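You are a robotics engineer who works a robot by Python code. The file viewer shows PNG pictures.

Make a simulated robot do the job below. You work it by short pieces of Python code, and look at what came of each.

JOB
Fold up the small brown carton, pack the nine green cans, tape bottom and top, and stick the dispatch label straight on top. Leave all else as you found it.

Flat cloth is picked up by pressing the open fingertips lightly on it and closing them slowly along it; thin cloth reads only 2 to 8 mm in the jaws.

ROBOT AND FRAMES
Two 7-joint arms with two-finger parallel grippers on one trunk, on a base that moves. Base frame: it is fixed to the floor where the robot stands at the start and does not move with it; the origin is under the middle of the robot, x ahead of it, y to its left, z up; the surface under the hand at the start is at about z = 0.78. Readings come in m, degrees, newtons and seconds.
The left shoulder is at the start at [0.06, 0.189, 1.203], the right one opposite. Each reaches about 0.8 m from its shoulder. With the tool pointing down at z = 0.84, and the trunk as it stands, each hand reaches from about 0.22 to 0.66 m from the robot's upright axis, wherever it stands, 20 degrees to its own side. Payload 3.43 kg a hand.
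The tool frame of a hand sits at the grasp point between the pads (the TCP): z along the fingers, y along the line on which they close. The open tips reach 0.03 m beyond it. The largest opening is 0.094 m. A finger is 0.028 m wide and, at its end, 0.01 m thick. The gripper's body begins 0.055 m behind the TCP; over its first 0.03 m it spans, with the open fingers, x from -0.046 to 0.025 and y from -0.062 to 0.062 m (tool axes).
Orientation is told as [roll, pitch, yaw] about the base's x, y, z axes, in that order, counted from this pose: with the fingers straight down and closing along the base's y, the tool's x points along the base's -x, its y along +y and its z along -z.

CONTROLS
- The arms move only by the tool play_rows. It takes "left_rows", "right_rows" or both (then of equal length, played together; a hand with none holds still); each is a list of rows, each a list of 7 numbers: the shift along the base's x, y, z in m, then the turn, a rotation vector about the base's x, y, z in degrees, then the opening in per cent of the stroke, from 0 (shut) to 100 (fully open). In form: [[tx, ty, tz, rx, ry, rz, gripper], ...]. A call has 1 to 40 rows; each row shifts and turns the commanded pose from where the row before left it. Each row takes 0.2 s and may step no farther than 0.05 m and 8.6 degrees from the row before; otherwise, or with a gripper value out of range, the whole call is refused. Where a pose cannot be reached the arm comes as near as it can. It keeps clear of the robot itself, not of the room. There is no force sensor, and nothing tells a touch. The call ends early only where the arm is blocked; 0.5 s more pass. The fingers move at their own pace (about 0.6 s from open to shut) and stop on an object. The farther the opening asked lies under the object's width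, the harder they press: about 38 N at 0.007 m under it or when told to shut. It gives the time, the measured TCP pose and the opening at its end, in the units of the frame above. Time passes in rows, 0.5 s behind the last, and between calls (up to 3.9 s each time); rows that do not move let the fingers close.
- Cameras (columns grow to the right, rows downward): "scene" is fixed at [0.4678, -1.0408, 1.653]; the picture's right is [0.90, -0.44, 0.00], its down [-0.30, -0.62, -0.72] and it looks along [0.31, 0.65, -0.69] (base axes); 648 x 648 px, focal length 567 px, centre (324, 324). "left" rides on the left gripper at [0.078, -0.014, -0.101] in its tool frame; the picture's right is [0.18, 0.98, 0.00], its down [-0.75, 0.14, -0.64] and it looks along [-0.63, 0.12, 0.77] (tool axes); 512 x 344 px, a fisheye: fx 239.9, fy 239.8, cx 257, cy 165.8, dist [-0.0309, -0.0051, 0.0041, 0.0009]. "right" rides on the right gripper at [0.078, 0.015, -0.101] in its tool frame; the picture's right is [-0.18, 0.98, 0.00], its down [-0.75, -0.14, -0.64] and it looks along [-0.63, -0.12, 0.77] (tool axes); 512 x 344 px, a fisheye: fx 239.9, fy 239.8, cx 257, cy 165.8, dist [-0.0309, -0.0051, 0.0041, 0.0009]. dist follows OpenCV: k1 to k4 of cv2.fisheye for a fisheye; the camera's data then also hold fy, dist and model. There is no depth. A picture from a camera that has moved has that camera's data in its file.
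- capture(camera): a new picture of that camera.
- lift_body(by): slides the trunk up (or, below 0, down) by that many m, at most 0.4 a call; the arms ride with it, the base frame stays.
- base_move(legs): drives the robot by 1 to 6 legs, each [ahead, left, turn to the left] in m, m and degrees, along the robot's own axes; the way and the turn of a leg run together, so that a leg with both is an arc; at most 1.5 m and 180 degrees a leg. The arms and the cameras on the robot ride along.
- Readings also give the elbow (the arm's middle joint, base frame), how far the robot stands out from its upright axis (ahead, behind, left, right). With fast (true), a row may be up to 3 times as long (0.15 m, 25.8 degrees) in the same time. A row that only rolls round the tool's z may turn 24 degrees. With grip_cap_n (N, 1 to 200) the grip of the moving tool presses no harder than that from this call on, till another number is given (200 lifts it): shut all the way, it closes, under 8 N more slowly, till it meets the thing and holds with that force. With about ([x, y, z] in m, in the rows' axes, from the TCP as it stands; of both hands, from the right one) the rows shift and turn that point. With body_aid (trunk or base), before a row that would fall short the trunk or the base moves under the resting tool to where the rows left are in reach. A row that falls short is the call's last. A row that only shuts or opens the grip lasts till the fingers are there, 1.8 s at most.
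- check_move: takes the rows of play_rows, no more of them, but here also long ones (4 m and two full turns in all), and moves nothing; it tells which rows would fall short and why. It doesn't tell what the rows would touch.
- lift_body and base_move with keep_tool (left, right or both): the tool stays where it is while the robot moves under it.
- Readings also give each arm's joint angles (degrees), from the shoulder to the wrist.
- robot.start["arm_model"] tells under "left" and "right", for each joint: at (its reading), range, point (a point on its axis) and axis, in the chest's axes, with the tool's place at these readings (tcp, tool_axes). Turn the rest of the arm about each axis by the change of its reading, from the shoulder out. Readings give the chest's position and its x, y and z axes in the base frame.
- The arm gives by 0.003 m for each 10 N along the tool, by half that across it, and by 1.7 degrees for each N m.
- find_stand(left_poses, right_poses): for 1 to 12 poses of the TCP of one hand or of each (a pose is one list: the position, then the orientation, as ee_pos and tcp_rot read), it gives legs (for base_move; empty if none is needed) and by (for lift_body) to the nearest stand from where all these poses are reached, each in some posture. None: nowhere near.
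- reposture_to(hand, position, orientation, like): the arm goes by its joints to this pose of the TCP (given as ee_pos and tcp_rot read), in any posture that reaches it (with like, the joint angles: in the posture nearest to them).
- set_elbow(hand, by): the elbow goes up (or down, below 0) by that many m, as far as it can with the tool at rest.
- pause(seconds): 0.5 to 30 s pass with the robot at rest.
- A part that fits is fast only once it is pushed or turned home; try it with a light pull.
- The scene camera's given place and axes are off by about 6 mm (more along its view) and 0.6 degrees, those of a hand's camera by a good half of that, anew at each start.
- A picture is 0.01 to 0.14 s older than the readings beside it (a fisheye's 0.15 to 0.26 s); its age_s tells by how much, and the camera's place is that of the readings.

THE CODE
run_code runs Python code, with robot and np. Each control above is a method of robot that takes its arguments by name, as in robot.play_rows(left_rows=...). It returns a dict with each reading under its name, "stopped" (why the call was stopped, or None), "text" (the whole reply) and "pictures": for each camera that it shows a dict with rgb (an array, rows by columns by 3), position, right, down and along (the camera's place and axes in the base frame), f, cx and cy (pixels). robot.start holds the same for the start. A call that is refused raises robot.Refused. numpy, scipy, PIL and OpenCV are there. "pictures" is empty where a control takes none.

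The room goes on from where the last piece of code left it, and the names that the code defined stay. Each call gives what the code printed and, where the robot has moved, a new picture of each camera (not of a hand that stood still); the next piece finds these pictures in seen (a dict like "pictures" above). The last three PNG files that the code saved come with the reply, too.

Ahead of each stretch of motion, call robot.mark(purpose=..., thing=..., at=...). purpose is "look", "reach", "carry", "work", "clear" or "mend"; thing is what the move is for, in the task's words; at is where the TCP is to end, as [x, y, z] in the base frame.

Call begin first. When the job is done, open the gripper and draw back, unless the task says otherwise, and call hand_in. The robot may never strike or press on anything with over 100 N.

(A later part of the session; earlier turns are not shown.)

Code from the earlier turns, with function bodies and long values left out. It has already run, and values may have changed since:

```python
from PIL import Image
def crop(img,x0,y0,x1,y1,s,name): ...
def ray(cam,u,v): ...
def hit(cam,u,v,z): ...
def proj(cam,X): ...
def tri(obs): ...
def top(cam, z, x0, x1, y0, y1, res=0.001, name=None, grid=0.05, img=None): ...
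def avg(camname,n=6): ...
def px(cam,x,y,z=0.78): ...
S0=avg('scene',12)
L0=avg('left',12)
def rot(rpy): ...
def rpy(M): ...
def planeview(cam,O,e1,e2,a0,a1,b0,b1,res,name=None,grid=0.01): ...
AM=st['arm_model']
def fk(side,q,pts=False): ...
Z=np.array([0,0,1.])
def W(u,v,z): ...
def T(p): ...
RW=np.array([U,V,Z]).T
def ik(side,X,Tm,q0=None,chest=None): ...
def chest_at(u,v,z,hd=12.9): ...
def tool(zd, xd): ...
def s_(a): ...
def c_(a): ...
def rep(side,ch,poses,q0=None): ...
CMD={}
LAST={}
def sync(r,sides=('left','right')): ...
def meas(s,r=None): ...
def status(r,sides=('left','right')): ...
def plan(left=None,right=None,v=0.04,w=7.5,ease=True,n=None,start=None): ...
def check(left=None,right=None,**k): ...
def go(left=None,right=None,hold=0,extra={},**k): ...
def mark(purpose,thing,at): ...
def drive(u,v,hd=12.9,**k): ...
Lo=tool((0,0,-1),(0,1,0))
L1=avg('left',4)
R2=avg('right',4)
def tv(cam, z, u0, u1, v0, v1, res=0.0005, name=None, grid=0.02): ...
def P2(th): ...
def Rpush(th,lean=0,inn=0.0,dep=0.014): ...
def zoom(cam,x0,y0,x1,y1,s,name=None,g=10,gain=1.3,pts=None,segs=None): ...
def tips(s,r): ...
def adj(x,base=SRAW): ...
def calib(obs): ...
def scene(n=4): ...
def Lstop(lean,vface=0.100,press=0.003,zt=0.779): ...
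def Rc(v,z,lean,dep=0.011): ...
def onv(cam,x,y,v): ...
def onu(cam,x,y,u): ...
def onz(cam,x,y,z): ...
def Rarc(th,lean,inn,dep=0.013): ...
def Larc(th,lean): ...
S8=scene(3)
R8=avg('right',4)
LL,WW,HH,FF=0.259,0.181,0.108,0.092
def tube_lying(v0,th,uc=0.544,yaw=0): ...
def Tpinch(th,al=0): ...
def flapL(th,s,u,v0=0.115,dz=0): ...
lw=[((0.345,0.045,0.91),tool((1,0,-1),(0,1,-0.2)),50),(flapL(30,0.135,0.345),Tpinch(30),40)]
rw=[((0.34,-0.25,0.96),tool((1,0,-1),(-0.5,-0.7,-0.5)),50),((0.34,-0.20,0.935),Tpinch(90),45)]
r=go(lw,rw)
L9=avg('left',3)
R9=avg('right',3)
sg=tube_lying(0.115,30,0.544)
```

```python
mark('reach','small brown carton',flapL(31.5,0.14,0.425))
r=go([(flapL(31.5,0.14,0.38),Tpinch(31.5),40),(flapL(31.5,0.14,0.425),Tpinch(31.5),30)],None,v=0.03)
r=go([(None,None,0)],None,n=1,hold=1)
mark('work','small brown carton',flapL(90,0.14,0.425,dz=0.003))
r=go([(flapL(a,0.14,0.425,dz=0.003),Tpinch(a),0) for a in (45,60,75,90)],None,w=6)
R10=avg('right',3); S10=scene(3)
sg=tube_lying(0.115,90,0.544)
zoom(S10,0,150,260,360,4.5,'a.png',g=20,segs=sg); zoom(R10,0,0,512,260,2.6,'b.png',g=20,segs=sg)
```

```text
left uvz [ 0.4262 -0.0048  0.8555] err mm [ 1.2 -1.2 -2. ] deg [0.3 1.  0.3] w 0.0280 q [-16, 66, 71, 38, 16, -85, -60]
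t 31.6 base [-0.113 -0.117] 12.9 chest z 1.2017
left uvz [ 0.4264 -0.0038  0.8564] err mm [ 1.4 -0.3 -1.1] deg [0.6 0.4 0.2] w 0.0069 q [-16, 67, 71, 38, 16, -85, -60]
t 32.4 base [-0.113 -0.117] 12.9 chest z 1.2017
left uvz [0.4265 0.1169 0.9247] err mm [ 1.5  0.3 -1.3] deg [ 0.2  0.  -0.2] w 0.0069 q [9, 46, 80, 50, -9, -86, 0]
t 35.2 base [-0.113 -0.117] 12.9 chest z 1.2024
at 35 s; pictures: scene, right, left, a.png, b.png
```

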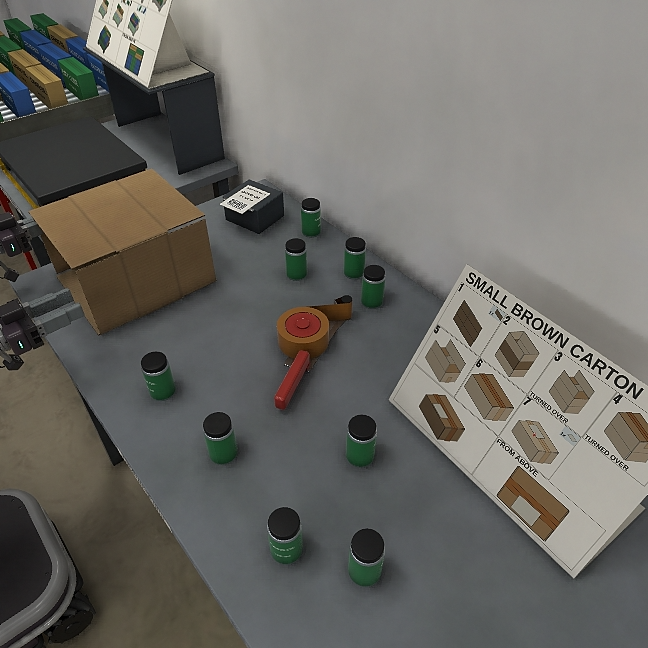

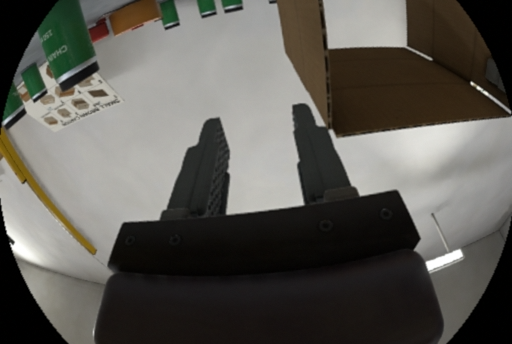

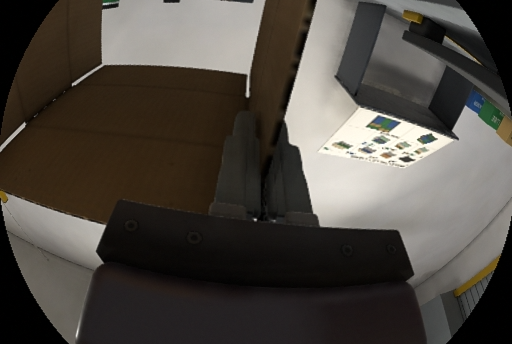

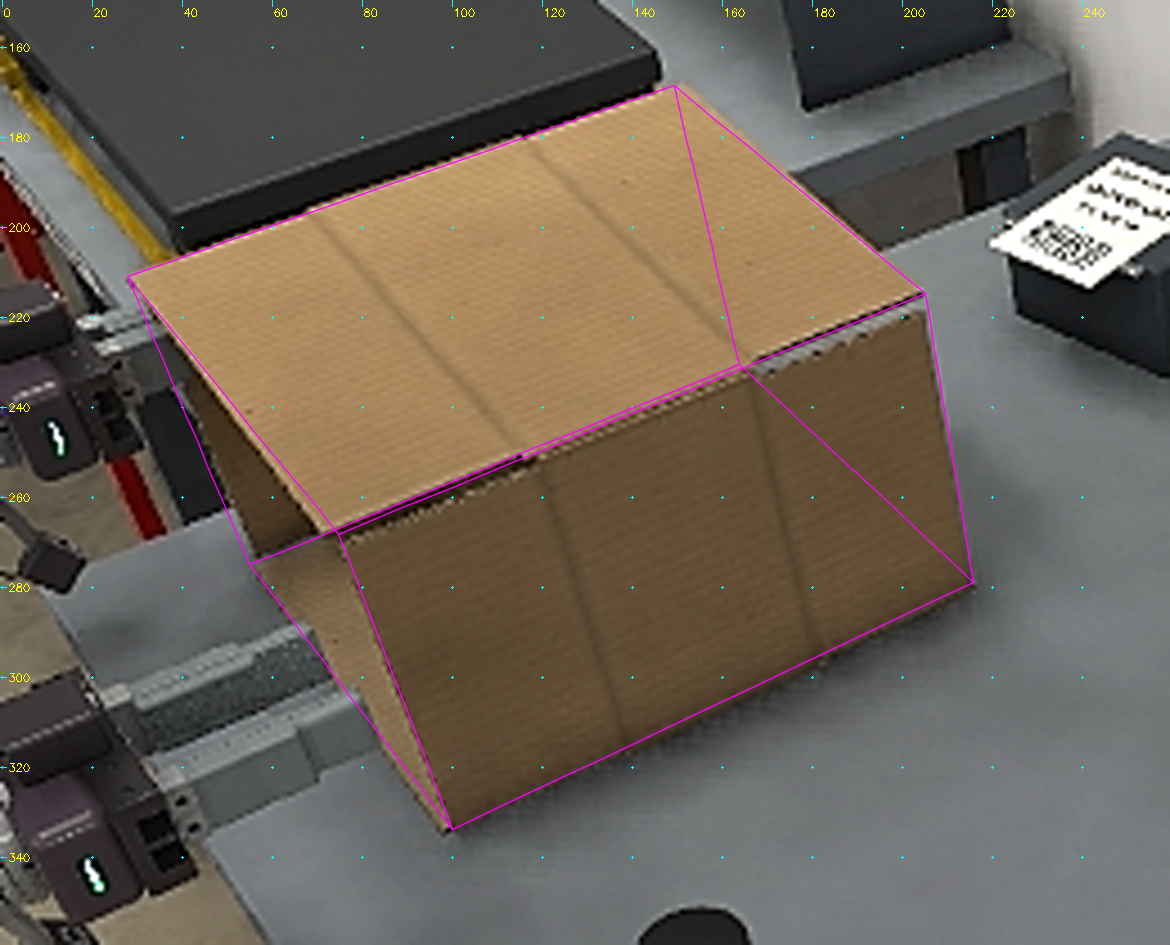

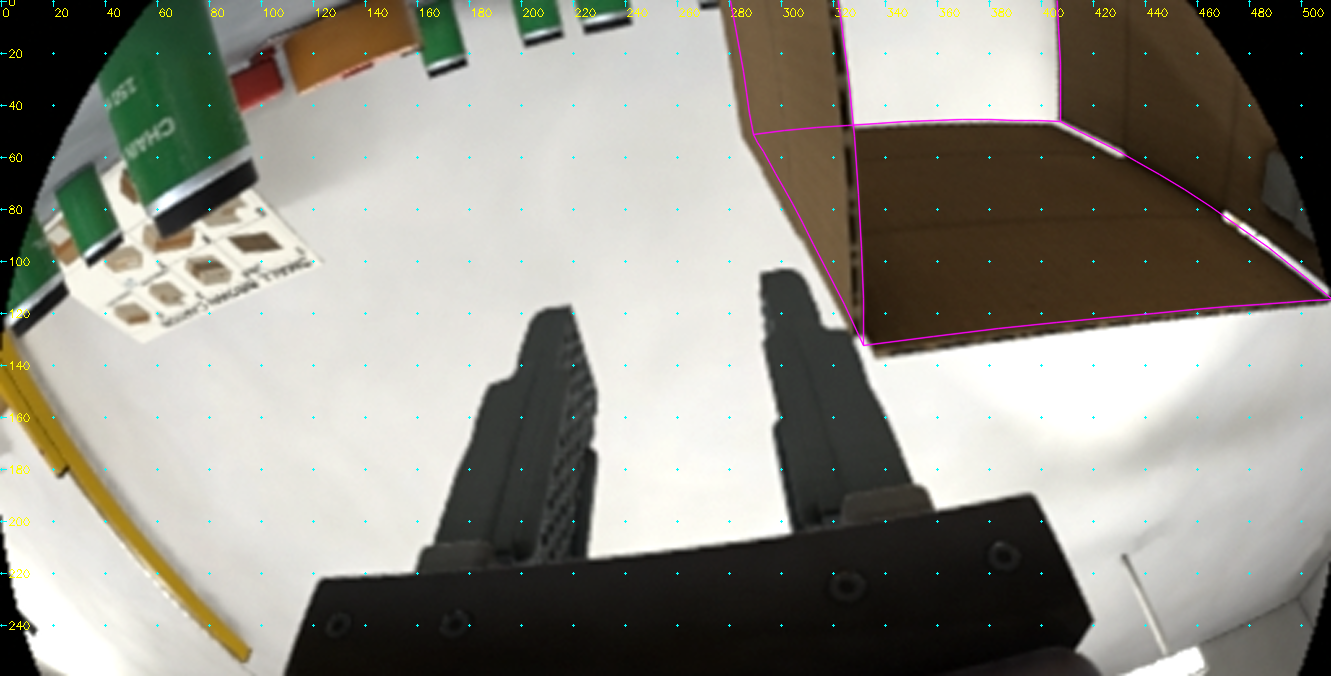

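```python
S0=dict(S0)
ims=[tv(S0,0.84,0.54,0.90,-0.58,-0.32,0.0005),tv(L0,0.84,0.54,0.90,-0.58,-0.32,0.0005),tv(R2,0.84,0.54,0.90,-0.58,-0.32,0.0005)]
Image.fromarray(np.clip(np.hstack(ims)*1.5,0,255).astype(np.uint8)).save('a.png')
Image.fromarray(np.hstack([zoom(S0,265,285,365,415,7,gain=1.7),zoom(L0,0,110,90,240,7,gain=1.4)])).save('b.png')
Image.fromarray(np.hstack([zoom(R8,0,0,130,110,6,gain=1.5),zoom(L1,0,85,80,195,6,gain=1.5)])).save('c.png')
```

```text
at 35 s; pictures: a.png, b.png, c.png
```

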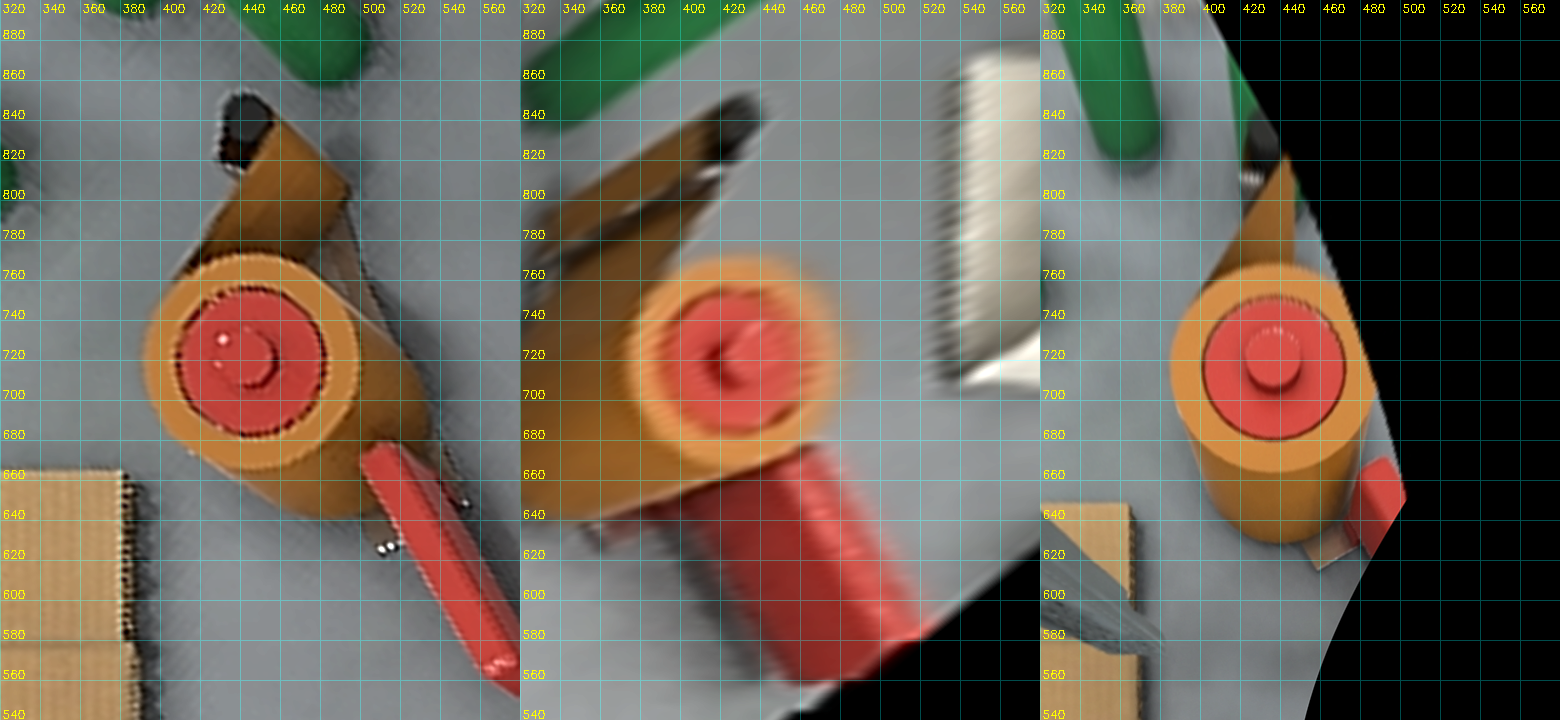

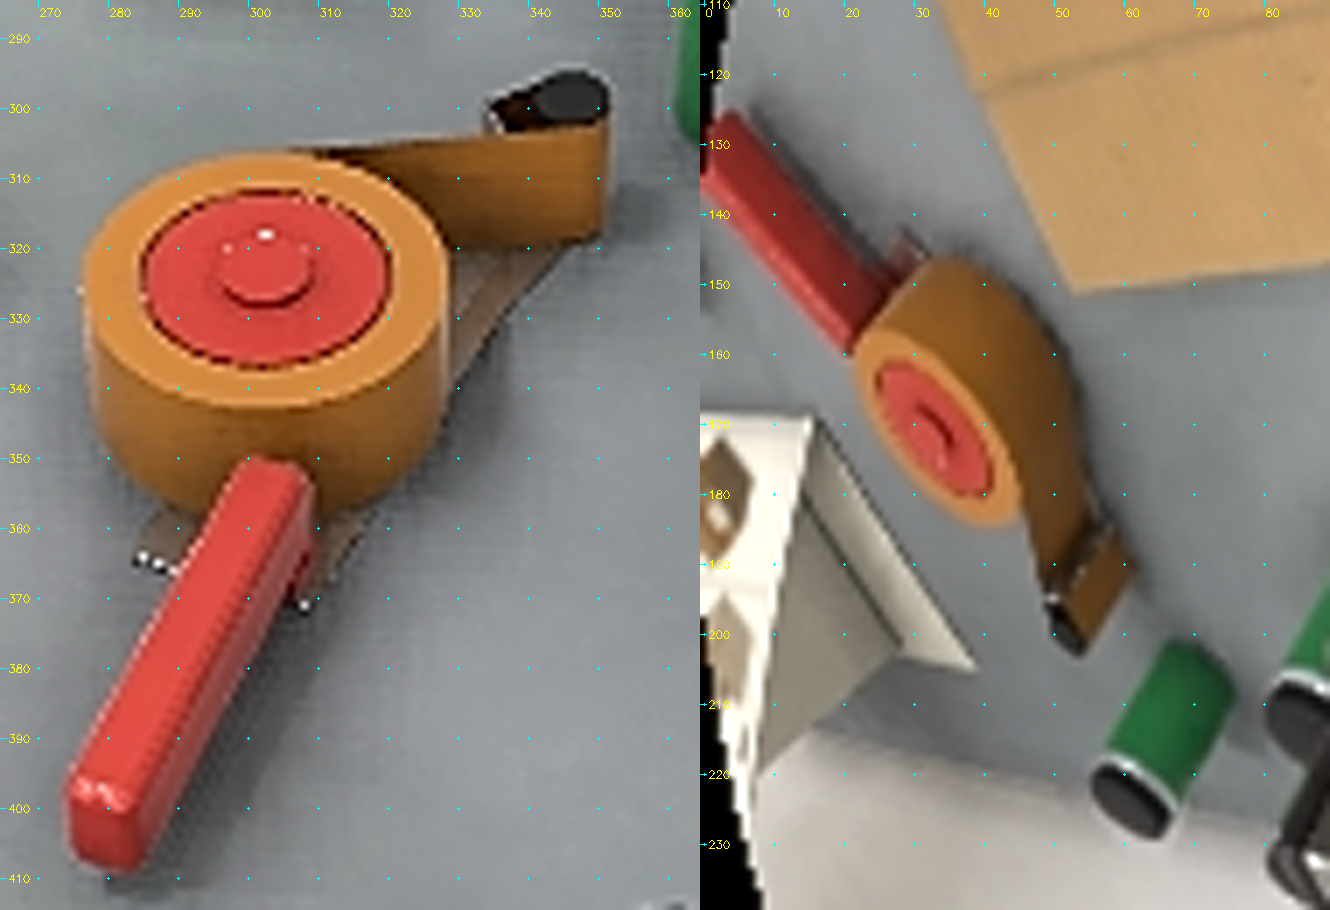

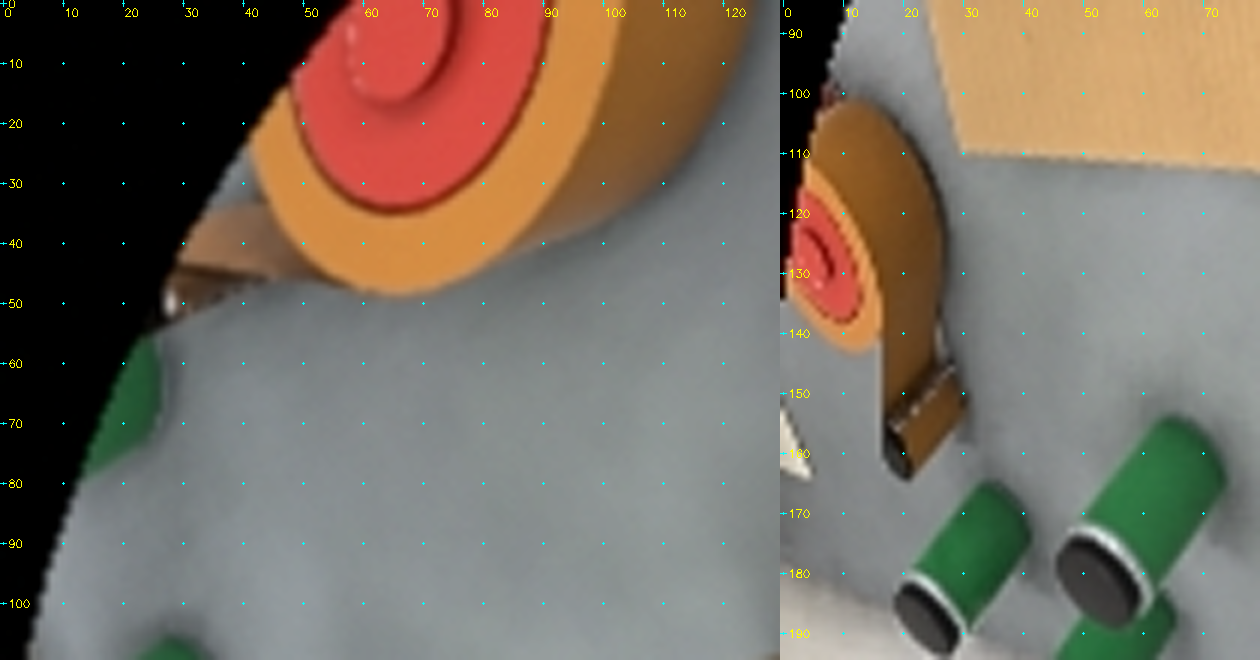

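```python
from scipy.spatial.transform import Rotation as R
def rodr(ax,a):
    K=np.array([[0,-ax[2],ax[1]],[ax[2],0,-ax[0]],[-ax[1],ax[0],0]]); return np.eye(3)+np.sin(a)*K+(1-np.cos(a))*K@K
_AM={s:(np.array(AM[s]['axis'])/np.linalg.norm(AM[s]['axis'],axis=1)[:,None],np.array(AM[s]['point']),np.array(AM[s]['at']),np.array(AM[s]['range'],float),np.array(AM[s]['tcp']),np.array(AM[s]['tool_axes']).T) for s in AM}
def fk(side,q,pts=False):
    AX,PT,AT,RG,TC,TA=_AM[side]; Rm=np.eye(3); t=np.zeros(3); P=np.zeros((7,3));A=np.zeros((7,3))
    for i in range(7):
        P[i]=Rm@PT[i]+t; A[i]=Rm@AX[i]; Ri=rodr(AX[i],np.radians(q[i]-AT[i])); t=t+Rm@(PT[i]-Ri@PT[i]); Rm=Rm@Ri
    X=Rm@TC+t; Tm=Rm@TA
    return (X,Tm,P,A) if pts else (X,Tm)
def ik(side,X,Tm,q0,chest,it=60):
    RG=_AM[side][3]; lo,hi=RG[:,0]+1.5,RG[:,1]-1.5; mid=(lo+hi)/2; half=(hi-lo)/2
    cp,cR=chest; Xc=cR.T@(np.asarray(X)-cp); Tc=cR.T@Tm
    q=np.clip(np.array(_AM[side][2] if q0 is None else q0,float),lo,hi)
    for k in range(it):
        x,t,P,A=fk(side,q,True); e=np.r_[Xc-x,0.2*R.from_matrix(Tc@t.T).as_rotvec()]
        J=np.vstack([np.cross(A,x-P).T,0.2*A.T]); free=np.ones(7)
        g=-0.08*((q-mid)/half)**5*(k<it-15)
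        for _ in range(3):
            Jf=J*free; Ji=Jf.T@np.linalg.inv(Jf@Jf.T+1e-5*np.eye(6)+0.05*(e@e)*np.eye(6)); dq=Ji@e+(np.eye(7)-Ji@Jf)@(g*free)
            b=((q>=hi)&(dq>0))|((q<=lo)&(dq<0))
            if not (b&(free>0)).any(): break
            free[b]=0
        m=np.abs(dq).max(); dq=dq*min(1,0.25/max(m,1e-9)); q=np.clip(q+np.degrees(dq),lo,hi)
        if m<2e-4: break
    x,t=fk(side,q); return q,np.linalg.norm(Xc-x)*1000,np.degrees(R.from_matrix(Tc@t.T).magnitude())
def margin(side,q):
    RG=_AM[side][3]; m=np.minimum(q-RG[:,0],RG[:,1]-q); return m.min()
def gunpose(roller,t0,tau,ga=0.198,gt=0.080,hang=30):
    t0=np.array(t0,float); a=-Z*c_(tau)+t0*s_(tau); t=t0*c_(tau)+Z*s_(tau)
    return np.array(roller)-ga*a+gt*t, tool(np.cross(a,t),c_(hang)*a-s_(hang)*t)
prof=[(-0.143,-0.05,32),(-0.143,0.0,28),(-0.10,0.013,15),(0,0.013,0),(0.10,0.013,-10),(0.143,0,-20),(0.143,-0.05,-25),(0.143,-0.05,5)]
res=[]
for az in (180,160,140,120,90):
  t0=np.array([c_(az),s_(az),0]); best=[]
  for h in (0.985,):
    for cz in (1.25,1.40):
      for bu in (0.34,0.40,0.46,0.52):
        for bv in (-0.15,-0.05,0.05):
            ch=chest_at(0,0,cz); q=np.array([0,40,40,90,60,-90,0.]); worst=0; mg=99; dmin=9
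            for s,dz,tau in prof:
                p,Tm=gunpose(np.array([bu,bv,h+dz])+s*t0,t0,tau)
                q,e1,e2=ik('right',W(*p),Tm,q,ch,40); worst=max(worst,e1+3*e2); mg=min(mg,margin('right',q))
                if worst>5: break
            if worst<2: best.append((round(mg),cz,bu,bv))
  print(az,sorted(best)[::-1][:10],len(best))
```

```text
180 [(20, 1.4, 0.4, -0.05), (15, 1.25, 0.46, 0.05), (15, 1.25, 0.46, -0.05), (15, 1.25, 0.4, -0.05), (2, 1.4, 0.4, 0.05), (2, 1.25, 0.4, 0.05), (2, 1.25, 0.4, -0.15)] 7
160 [(17, 1.25, 0.46, -0.15), (13, 1.25, 0.52, 0.05), (9, 1.25, 0.46, 0.05), (8, 1.25, 0.4, 0.05), (8, 1.25, 0.34, 0.05), (7, 1.25, 0.52, -0.05), (5, 1.4, 0.46, 0.05), (3, 1.4, 0.4, 0.05), (2, 1.4, 0.4, -0.15), (2, 1.4, 0.34, 0.05)] 11
140 [(26, 1.25, 0.52, 0.05), (24, 1.25, 0.46, 0.05), (22, 1.4, 0.52, 0.05), (22, 1.25, 0.4, 0.05), (19, 1.4, 0.46, 0.05), (18, 1.4, 0.34, -0.15), (18, 1.25, 0.34, 0.05), (15, 1.25, 0.52, -0.05), (13, 1.25, 0.46, -0.05), (12, 1.4, 0.52, -0.05)] 21
120 [(39, 1.25, 0.52, 0.05), (32, 1.25, 0.46, 0.05), (30, 1.25, 0.52, -0.05), (29, 1.4, 0.52, 0.05), (25, 1.25, 0.46, -0.05), (23, 1.4, 0.46, 0.05), (23, 1.25, 0.4, 0.05), (21, 1.4, 0.52, -0.05), (20, 1.25, 0.52, -0.15), (18, 1.25, 0.4, -0.05)] 23
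90 [(30, 1.25, 0.52, -0.15), (26, 1.25, 0.52, -0.05), (21, 1.4, 0.52, -0.15), (21, 1.25, 0.46, -0.15), (17, 1.25, 0.46, -0.05), (13, 1.4, 0.46, -0.15), (12, 1.25, 0.4, -0.15), (11, 1.25, 0.4, 0.05), (10, 1.25, 0.4, -0.05), (8, 1.4, 0.46, -0.05)] 15
at 35 s; pictures: none, as the robot has not moved
```

```python
mark('reach','small brown carton',(0.425,-0.147,0.926))
r=go(None,[((0.345,-0.152,0.928),Tpinch(90),40),((0.38,-0.147,0.926),Tpinch(90),35),((0.425,-0.147,0.926),Tpinch(90),28)],v=0.03)
r=go(None,[(None,None,0)],n=1,hold=1); status(r)
def Tpitch(a): return tool((c_(a),0,-s_(a)),(-s_(a),0,-c_(a)))
def Tyaw(a): return tool((0,0,-1),(-c_(a),-s_(a),0))
# offline: poses for the yaw and over-bend from the working stand
def pair(cu,cv,z,line,spin,L=0.260,e=0.004):
    # tube centre (cu,cv); 'line' = yaw of the long walls, 'spin' = yaw of the short walls
    el=np.array([-s_(line),c_(line),0]); ey=np.array([-s_(spin),c_(spin),0]); ex=np.array([-c_(spin),-s_(spin),0])
    c=np.array([cu,cv,z])-0.051*ex; h=el*L/2+ey*e/2
    return (c+h,Tyaw(spin),0),(c-h,Tyaw(spin),0)
for cz in (1.34,1.40):
    ch=chest_at(0.075,-0.12,cz); print(cz)
    ps=[pair(0.49,-0.15,1.06,a,b) for a,b in [(0,0),(0,45),(45,90),(90,90)]]
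    rep('left',ch,[('',p[0][0],p[0][1]) for p in ps]); rep('right',ch,[('',p[1][0],p[1][1]) for p in ps])
```

```text
right uvz [ 0.4247 -0.1452  0.9235] err mm [-0.3  1.8 -2.5] deg [-0.   0.  -0.2] w 0.0263 q [-30, 52, 70, 50, 31, -83, -4]
t 37.1 base [-0.113 -0.117] 12.9 chest z 1.2023
right uvz [ 0.4255 -0.1463  0.9246] err mm [ 0.5  0.7 -1.4] deg [ 0.1 -0.1 -0.3] w 0.0069 q [-30, 52, 70, 50, 31, -83, -4]
t 37.9 base [-0.113 -0.117] 12.9 chest z 1.2023
left uvz [0.4265 0.1175 0.9247] err mm [ 1.5  0.9 -1.3] deg [0.2 0.1 0.1] w 0.0069 q [9, 46, 80, 50, -9, -86, 0]
right uvz [ 0.4255 -0.1463  0.9246] err mm [ 0.5  0.7 -1.4] deg [ 0.1 -0.1 -0.3] w 0.0069 q [-30, 52, 70, 50, 31, -83, -4]
t 37.9 base [-0.113 -0.117] 12.9 chest z 1.2023
1.34
  left  [-12.  48.  12.  95.   0.  25.  12.] 0.0 0.0
  left  [ -7.  45.  14. 100.   0.  21.  52.] 0.0 0.0
  left  [-16.  34.  22. 125.  17.   0.  89.] 0.0 0.0
  left  [-37.  38.  14. 128.  32.   0.  94.] 0.0 0.0
  right  [-4. 43. 20. 93. -0. 24.  4.] 0.0 0.0
  right  [ -9.  43.  19.  96.  -0.  22. -36.] 0.0 0.0
  right  [-15.  55.   9.  82.  -0.  34. -75.] 0.0 0.0
  right  [-23.  69.   1.  63.  -0.  48. -67.] 0.0 0.0
1.4
  left  [-12.  57.  14.  90.   0.  20.  12.] 0.0 0.0
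  left  [-7. 54. 16. 95.  0. 15. 52.] 0.0 0.0
  left  [-16.  33.  44. 105.  -2.  -2. 108.] 0.0 0.0
  left  [-37.  31.  47. 102.  18.   0. 108.] 0.0 0.0
  right  [-4. 52. 22. 87. -0. 19.  4.] 0.0 0.0
  right  [ -9.  51.  22.  90.  -0.  17. -36.] 0.0 0.0
  right  [-15.  63.  12.  76.  -0.  29. -75.] 0.0 0.0
  right  [-23.  77.   1.  57.  -0.  45. -67.] 0.0 0.0
at 38 s; pictures: scene, right, left
```

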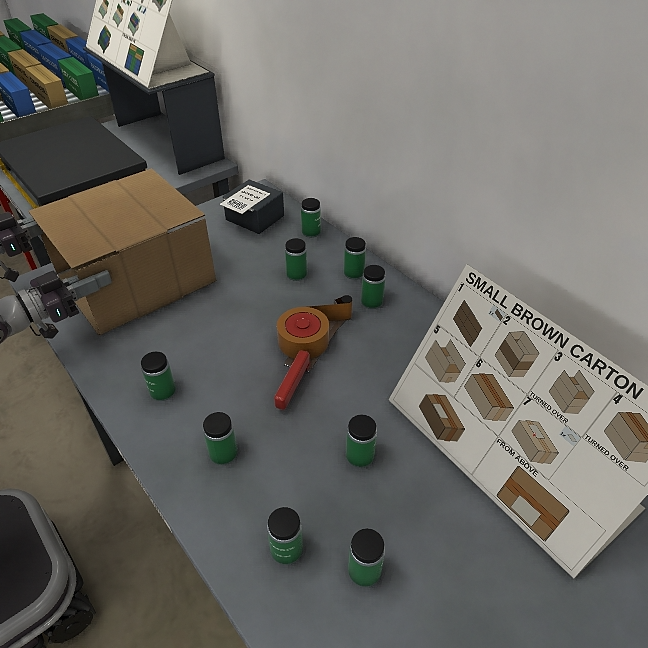

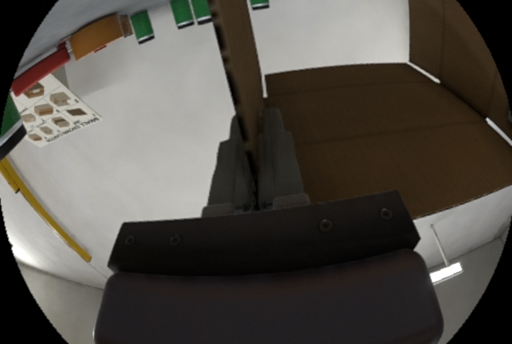

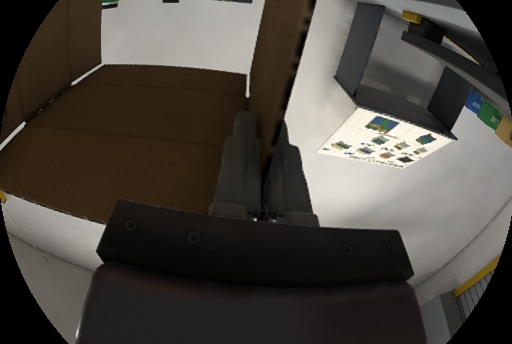

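```python
mark('carry','small brown carton',(0.541,-0.02,1.05))
sep=CMD['left'][0]-CMD['right'][0]; print(sep)
def ride(r,r0):
    # keep the commanded poses (not the loaded, measured ones) through a body move
    b0=r0['robot x, y, heading']; b1=r['robot x, y, heading']; dz=r['chest position'][2]-r0['chest position'][2]
    Rz=R.from_euler('z',b1[2]-b0[2],degrees=True).as_matrix()
    for s in CMD:
        p=Rz@(W(*CMD[s][0])-[b0[0],b0[1],0])+[b1[0],b1[1],dz]; CMD[s][0]=T(p); CMD[s][1]=Rz@CMD[s][1]
r0=LAST['r']; r=robot.lift_body(by=0.185); ride(r,r0); status(r)
mid=(CMD['left'][0]+CMD['right'][0])/2; h=np.array([0,sep[1]/2,0])
path=[((0.405,-0.045,1.105),22),((0.38,-0.085,1.11),45),((0.355,-0.112,1.11),68),((0.34,-0.117,1.08),90)]
lw=[(np.array(p)+h,Tpitch(a),0) for p,a in path]; rw=[(np.array(p)-h,Tpitch(a),0) for p,a in path]
check(lw,rw,w=6)
```

```text
[0.     0.2636 0.    ]
left uvz [0.4267 0.1172 1.1086] err mm [1.7 0.6 4.2] deg [0.1 0.2 0.2] w 0.0069 q [9, 44, 80, 52, -9, -86, 0]
right uvz [ 0.4265 -0.1459  1.1098] err mm [1.5 1.1 5.4] deg [ 0.   0.1 -0.4] w 0.0069 q [-30, 50, 69, 52, 31, -83, -4]
t 40.6 base [-0.113 -0.117] 12.9 chest z 1.3807
16 rows: left hand would fall short: row 14, 15, 16 (row 14: the arm can't take that pose from this posture; short by 0.007 m and 5.0 degrees; another posture of the arm reaches the last pose; with body_aid the robot looks for a place from which the rows are in reach)
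right hand would fall short: row 14, 15, 16 (row 14: the arm can't take that pose from this posture; short by 0.007 m and 5.0 degrees; another posture of the arm reaches the last pose; with body_aid the robot looks for a place from which the rows are in reach)
at 41 s; pictures: scene, right, left
```

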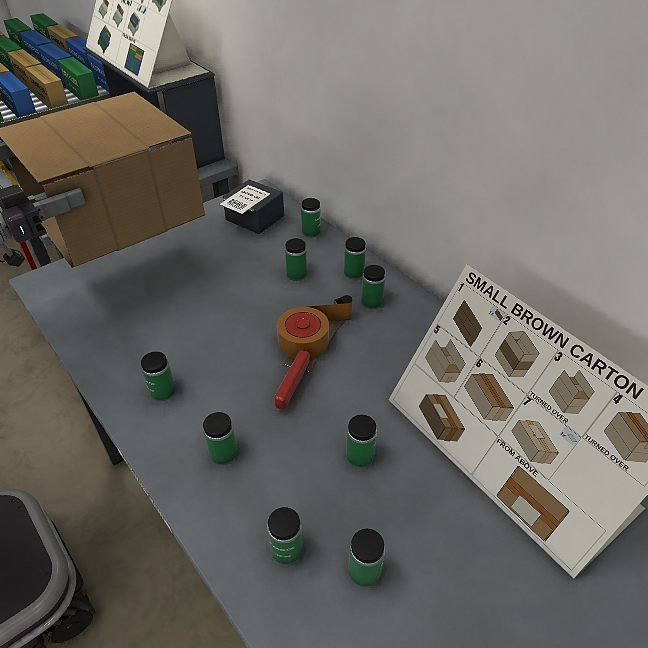

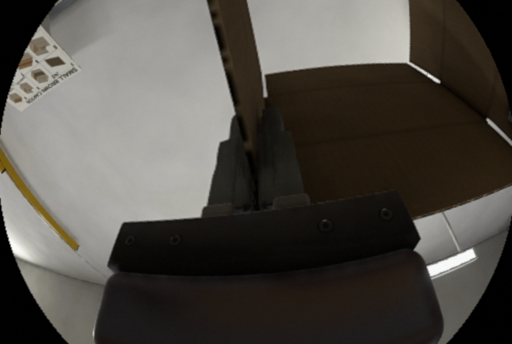

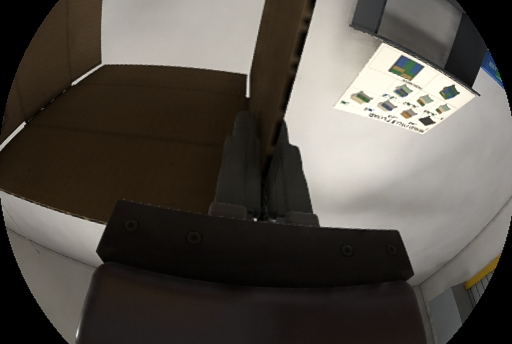

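```python
for s in CMD: CMD[s][0][2]=0.926+0.185
def inplane(p,a,sgn,k=1.0,bu=-0.113,bv=-0.117):
    T0=Tpitch(a); z0=T(T0[:,2]); Hh=np.array(p)+0.064*z0
    tp=(Hh[1]-(bv+sgn*0.189))/(Hh[0]-(bu+0.06))*k
    z=np.array([c_(a),c_(a)*tp,-s_(a)]); z/=np.linalg.norm(z)
    return (Hh-0.064*z,tool(z,(-s_(a),0,-c_(a))),0)
path=[((0.415,-0.04,1.112),15,0.3),((0.40,-0.075,1.112),30,0.6),((0.385,-0.105,1.112),45,1),((0.37,-0.117,1.112),56,1),((0.36,-0.117,1.11),67,1),((0.355,-0.117,1.10),78,1),((0.35,-0.117,1.08),90,1)]
lw=[inplane(np.array(p)+h,a,1,k) for p,a,k in path]; rw=[inplane(np.array(p)-h,a,-1,k) for p,a,k in path]
rr=check(lw,rw,w=6)
```

```text
17 rows: every row is in reach
at 41 s; pictures: scene
```

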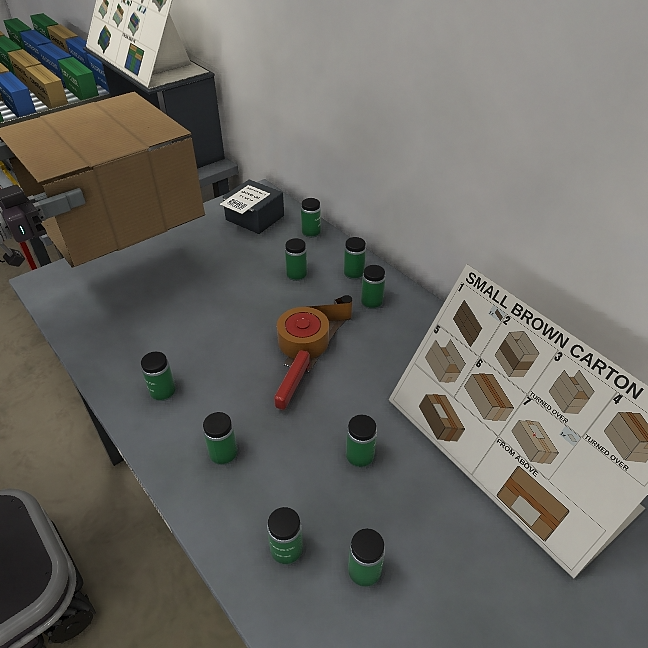

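```python
r=go(lw,rw,w=6)
if not r['stopped']:
    r0=LAST['r']; r=drive(0.07,-0.12); ride(r,r0); status(r)
```

```text
left uvz [0.35   0.0135 1.0799] err mm [ 0.  -1.3 -0.1] deg [ 0.4 -0.1 -0.2] w 0.0069 q [-9, 36, 44, 74, -1, 26, 9]
right uvz [ 0.3512 -0.2486  1.0785] err mm [ 1.2  0.2 -1.5] deg [-0.3 -0.   0.1] w 0.0069 q [-8, 35, 47, 72, -1, 26, 9]
t 44.5 base [-0.113 -0.117] 12.9 chest z 1.3915
left uvz [0.5354 0.0111 1.0778] err mm [ 4.6 -6.3 -2. ] deg [ 0.3 -0.1 -0.6] w 0.0069 q [-9, 36, 44, 74, -1, 26, 9]
right uvz [ 0.5342 -0.2516  1.0777] err mm [ 2.  -5.3 -2.1] deg [-0.3 -0.  -0.3] w 0.0069 q [-8, 34, 47, 72, -1, 26, 9]
t 46.6 base [ 0.068 -0.116] 13.2 chest z 1.3913
at 47 s; pictures: scene, right, left
```

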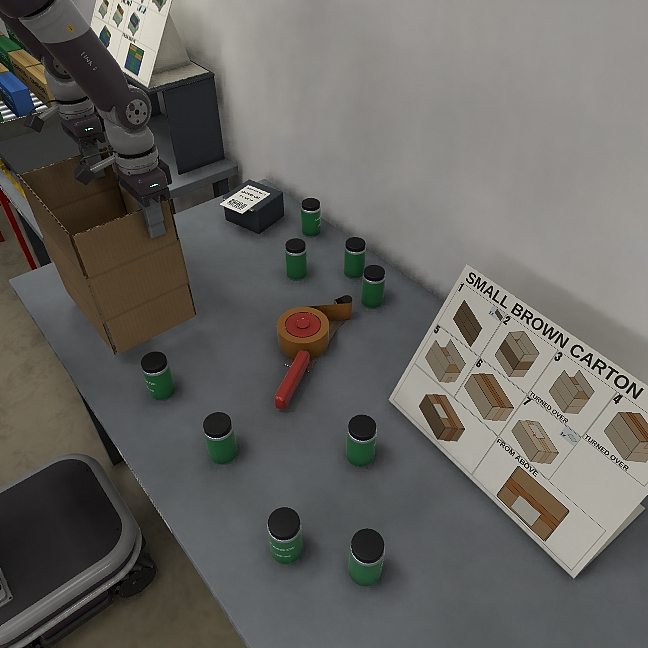

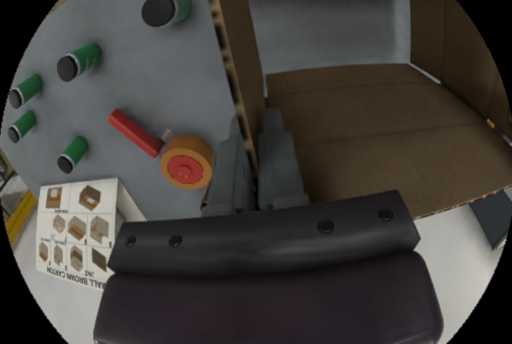

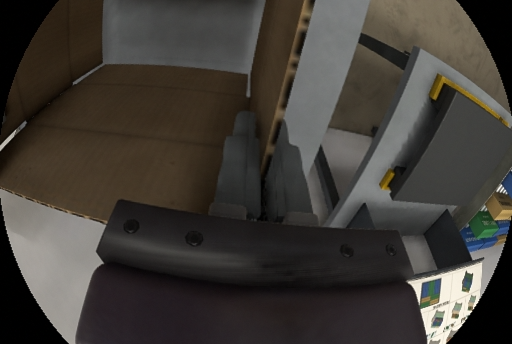

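```python
R11=avg('right',4)
CMD['left']=[np.array([0.534,0.0121,1.0785]),Tyaw(0),0]; CMD['right']=[np.array([0.534,-0.2515,1.0785]),Tyaw(0),0]
steps=[(0.485,-0.115,1.078,0,15),(0.488,-0.11,1.078,0,33),(0.49,-0.11,1.078,3,53),(0.49,-0.11,1.078,15,65),(0.49,-0.115,1.078,28,78),(0.49,-0.12,1.078,42,90),(0.49,-0.13,1.075,58,90),(0.49,-0.14,1.07,74,90),(0.49,-0.14,1.06,90,90),(0.49,-0.14,1.047,90,90)]
ps=[pair(*x,L=0.2596) for x in steps]
lw=[p[0] for p in ps]; rw=[p[1] for p in ps]
rr=check(lw,rw,v=0.03,w=6)
rows,poses=plan(lw,rw,v=0.03,w=6)
print([round(np.linalg.norm(a[0]-b[0])*1000,1) for a,b in zip(poses['left'],poses['right'])])
```

```text
21 rows: every row is in reach
[np.float64(263.6), np.float64(263.6), np.float64(263.5), np.float64(263.4), np.float64(263.2), np.float64(263.0), np.float64(263.3), np.float64(263.9), np.float64(263.3), np.float64(260.8), np.float64(260.9), np.float64(262.9), np.float64(262.4), np.float64(262.3), np.float64(262.4), np.float64(262.3), np.float64(262.9), np.float64(263.6), np.float64(262.7), np.float64(263.6), np.float64(263.6)]
at 47 s; pictures: scene
```

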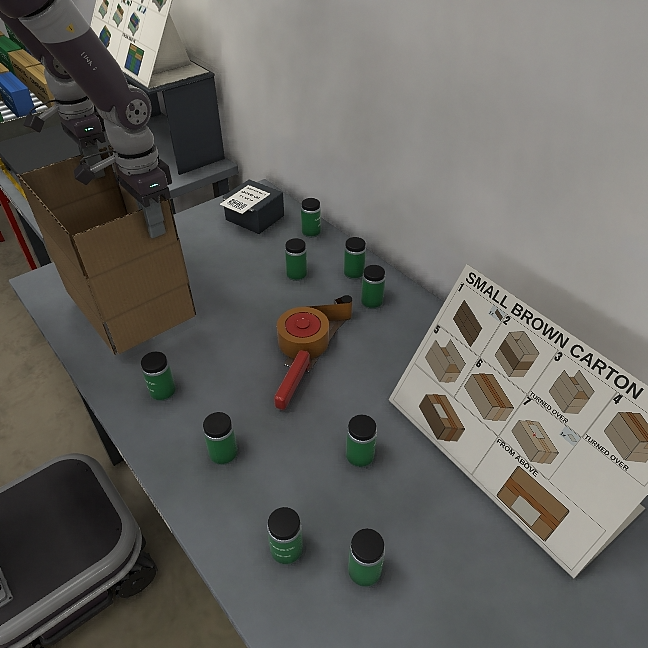

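```python
mark('work','small brown carton',rw[-1][0])
r=go(lw,rw,v=0.03,w=6)
def tube_up(cu,cv,line=90,spin=90,z0=0.78,zs=(0,0.092,0.2,0.292)):
    el=np.array([-s_(line),c_(line),0]); ex=np.array([-c_(spin),-s_(spin),0]); c=np.array([cu,cv,z0])
    P=[c+a*el*LL/2+b*ex*WW/2 for a,b in [(1,1),(1,-1),(-1,-1),(-1,1)]]
    sg=[(p+zs[0]*Z,p+zs[-1]*Z) for p in P]
    for z in zs: sg+=[(P[i]+z*Z,P[(i+1)%4]+z*Z) for i in range(4)]
    return sg
S12=scene(3); zoom(S12,0,120,260,370,4,'a.png',g=20,segs=tube_up(0.49,-0.14))
```

```text
left uvz [ 0.3579 -0.0914  1.0491] err mm [-0.3 -2.4  2.1] deg [0.5 0.2 0. ] w 0.0069 q [-36, 22, 61, 91, -3, 5, 128]
right uvz [ 0.6222 -0.0909  1.0459] err mm [ 0.4 -1.9 -1.1] deg [-0.4 -0.2  0.2] w 0.0069 q [-24, 71, 22, 38, -1, 49, -66]
t 51.3 base [ 0.068 -0.116] 13.2 chest z 1.3911
at 51 s; pictures: scene, right, left, a.png
```

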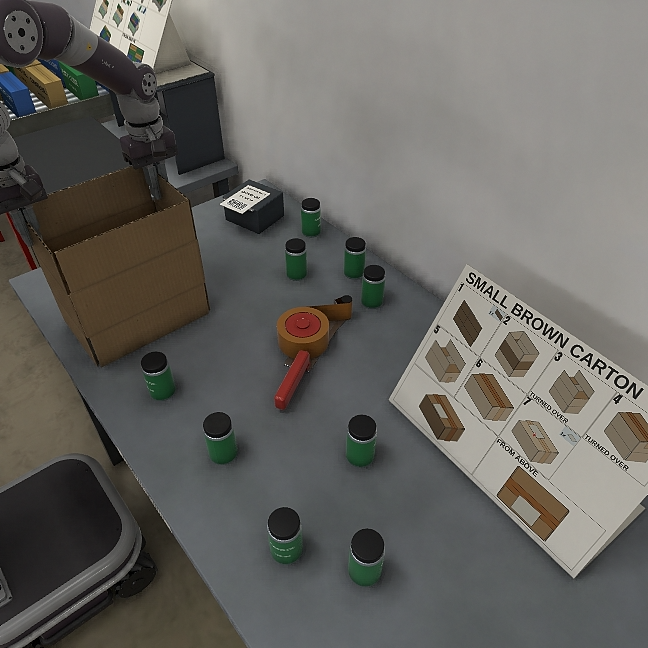

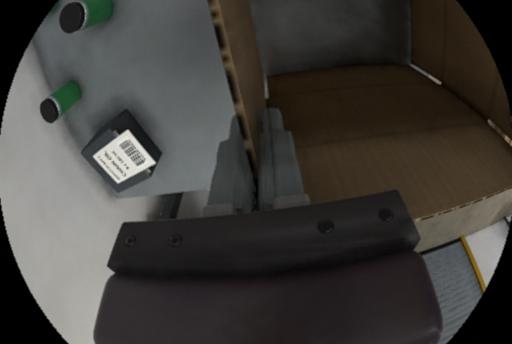

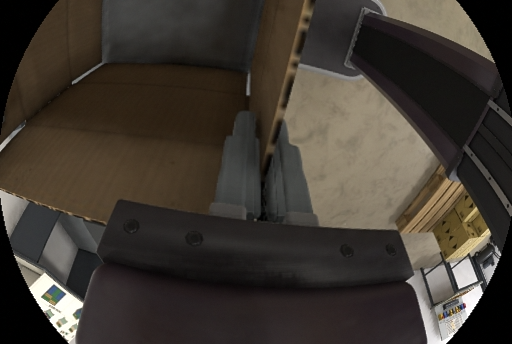

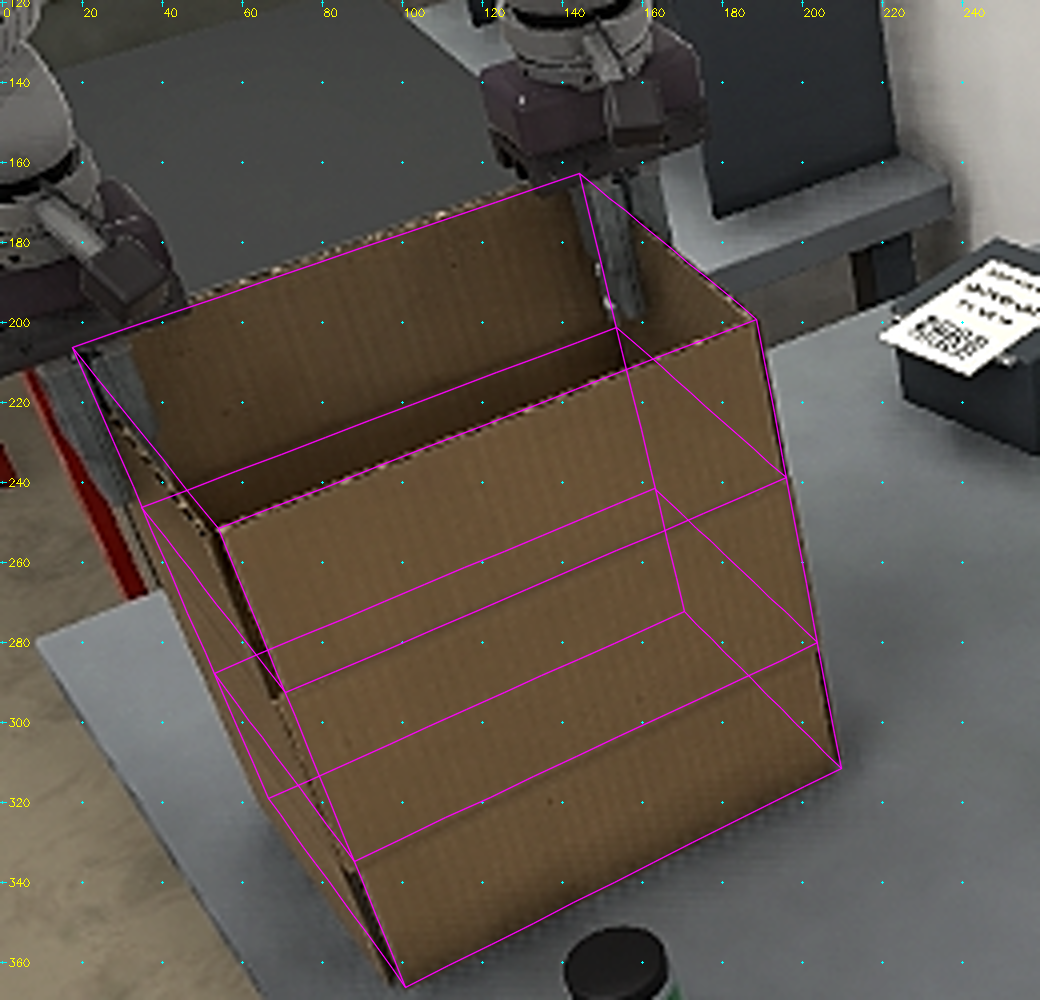

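```python
R12=avg('right',4)
mark('clear','small brown carton',CMD['right'][0])
r=go(None,[(None,None,70)],n=1,hold=2)
S13=scene(3); zoom(S13,0,120,260,370,4,'a.png',g=20,segs=tube_up(0.49,-0.142))
```

```text
right uvz [ 0.621  -0.0903  1.0453] err mm [-0.8 -1.3 -1.7] deg [ 0.3 -0.4  0.2] w 0.0658 q [-24, 71, 22, 38, 0, 49, -66]
t 52.4 base [ 0.068 -0.117] 13.2 chest z 1.391
at 52 s; pictures: scene, right, a.png
```

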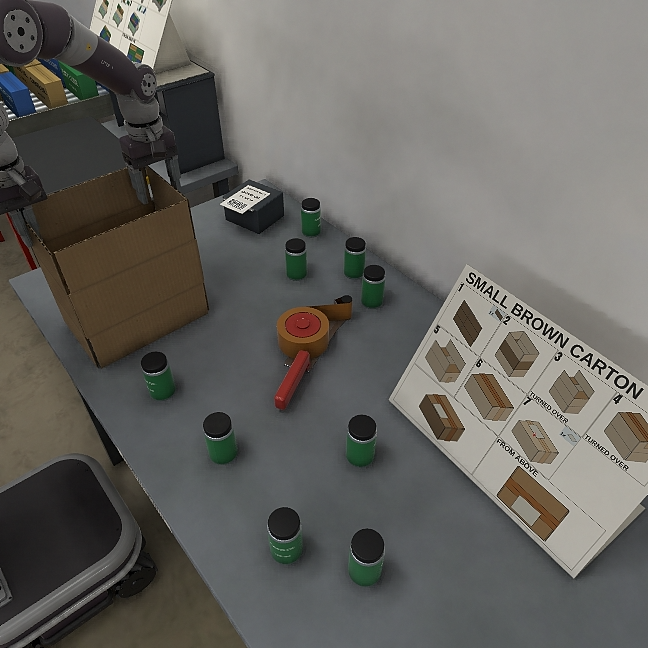

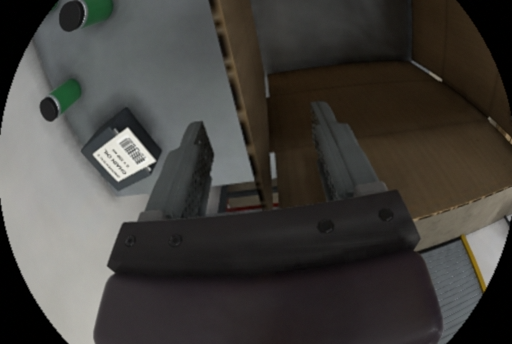

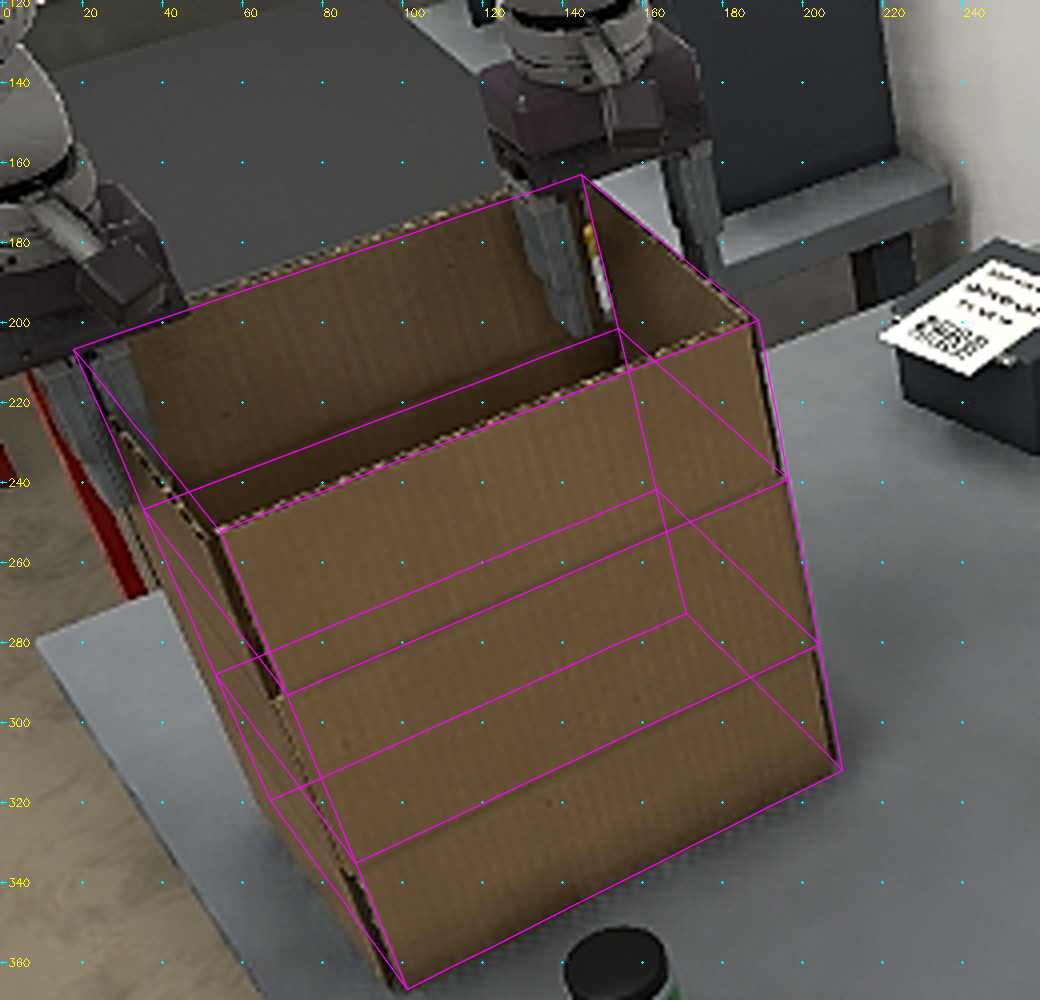

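```python
def fold_pt(hinge,inward,phi,rho,t=0.004):
    # point on a flap's outer face; 'inward' is the level unit vector toward the middle of the carton
    inward=np.array(inward,float); d=inward*s_(phi)+Z*c_(phi); n=-inward*c_(phi)+Z*s_(phi)
    return np.array(hinge)+rho*d+t*n,n
def fold_tcp(hinge,inward,phi,rho,half,rr=0.004):
    # upright tool; the outer finger's tip is taken as a rounded bar 10 mm thick
    c,n=fold_pt(hinge,inward,phi,rho); inward=np.array(inward,float)
    tipc=c+n*rr-inward*(0.001*np.clip((90-phi)/20,-1,1))
    return tipc+inward*(half+0.005)+Z*(0.03-rr)
HF=(0.620,-0.12,0.977)
wp=[(fold_tcp(HF,(-1,0,0),a,0.05,0.042),Tyaw(90),90) for a in (0,25,50,75,100,125)]
wp[0]=(wp[0][0]+[0,0.015,0],Tyaw(90),80)
print([w_[0].round(3) for w_ in wp])
mark('work','small brown carton',wp[-1][0])
r=go(None,wp,v=0.02)
S14=scene(2)
mark('clear','small brown carton',wp[-1][0]+[0,0,0.09])
r=go(None,[(wp[-1][0]+[0,0,0.085],)],v=0.03)
S15=scene(3); L15=avg('left',3); R15=avg('right',3)
Image.fromarray(np.hstack([zoom(S14,0,120,230,370,3,g=20),zoom(S15,0,120,230,370,3,g=20)])).save('a.png')
```

```text
[array([ 0.582, -0.105,  1.053]), array([ 0.56 , -0.12 ,  1.052]), array([ 0.541, -0.12 ,  1.041]), array([ 0.528, -0.12 ,  1.024]), array([ 0.522, -0.12 ,  1.002]), array([ 0.526, -0.12 ,  0.981])]
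right uvz [ 0.5262 -0.1204  0.9824] err mm [-0.3 -0.4  1.5] deg [ 0.2 -1.   0.2] w 0.0847 q [-26, 58, 41, 56, -1, 25, -64]
t 54.7 base [ 0.068 -0.117] 13.2 chest z 1.3909
right uvz [ 0.5254 -0.1212  1.0658] err mm [-1.  -1.2 -0.1] deg [ 0.2 -0.4 -0.1] w 0.0848 q [-25, 43, 42, 65, 0, 30, -65]
t 55.9 base [ 0.068 -0.116] 13.2 chest z 1.3913
at 56 s; pictures: scene, right, a.png
```

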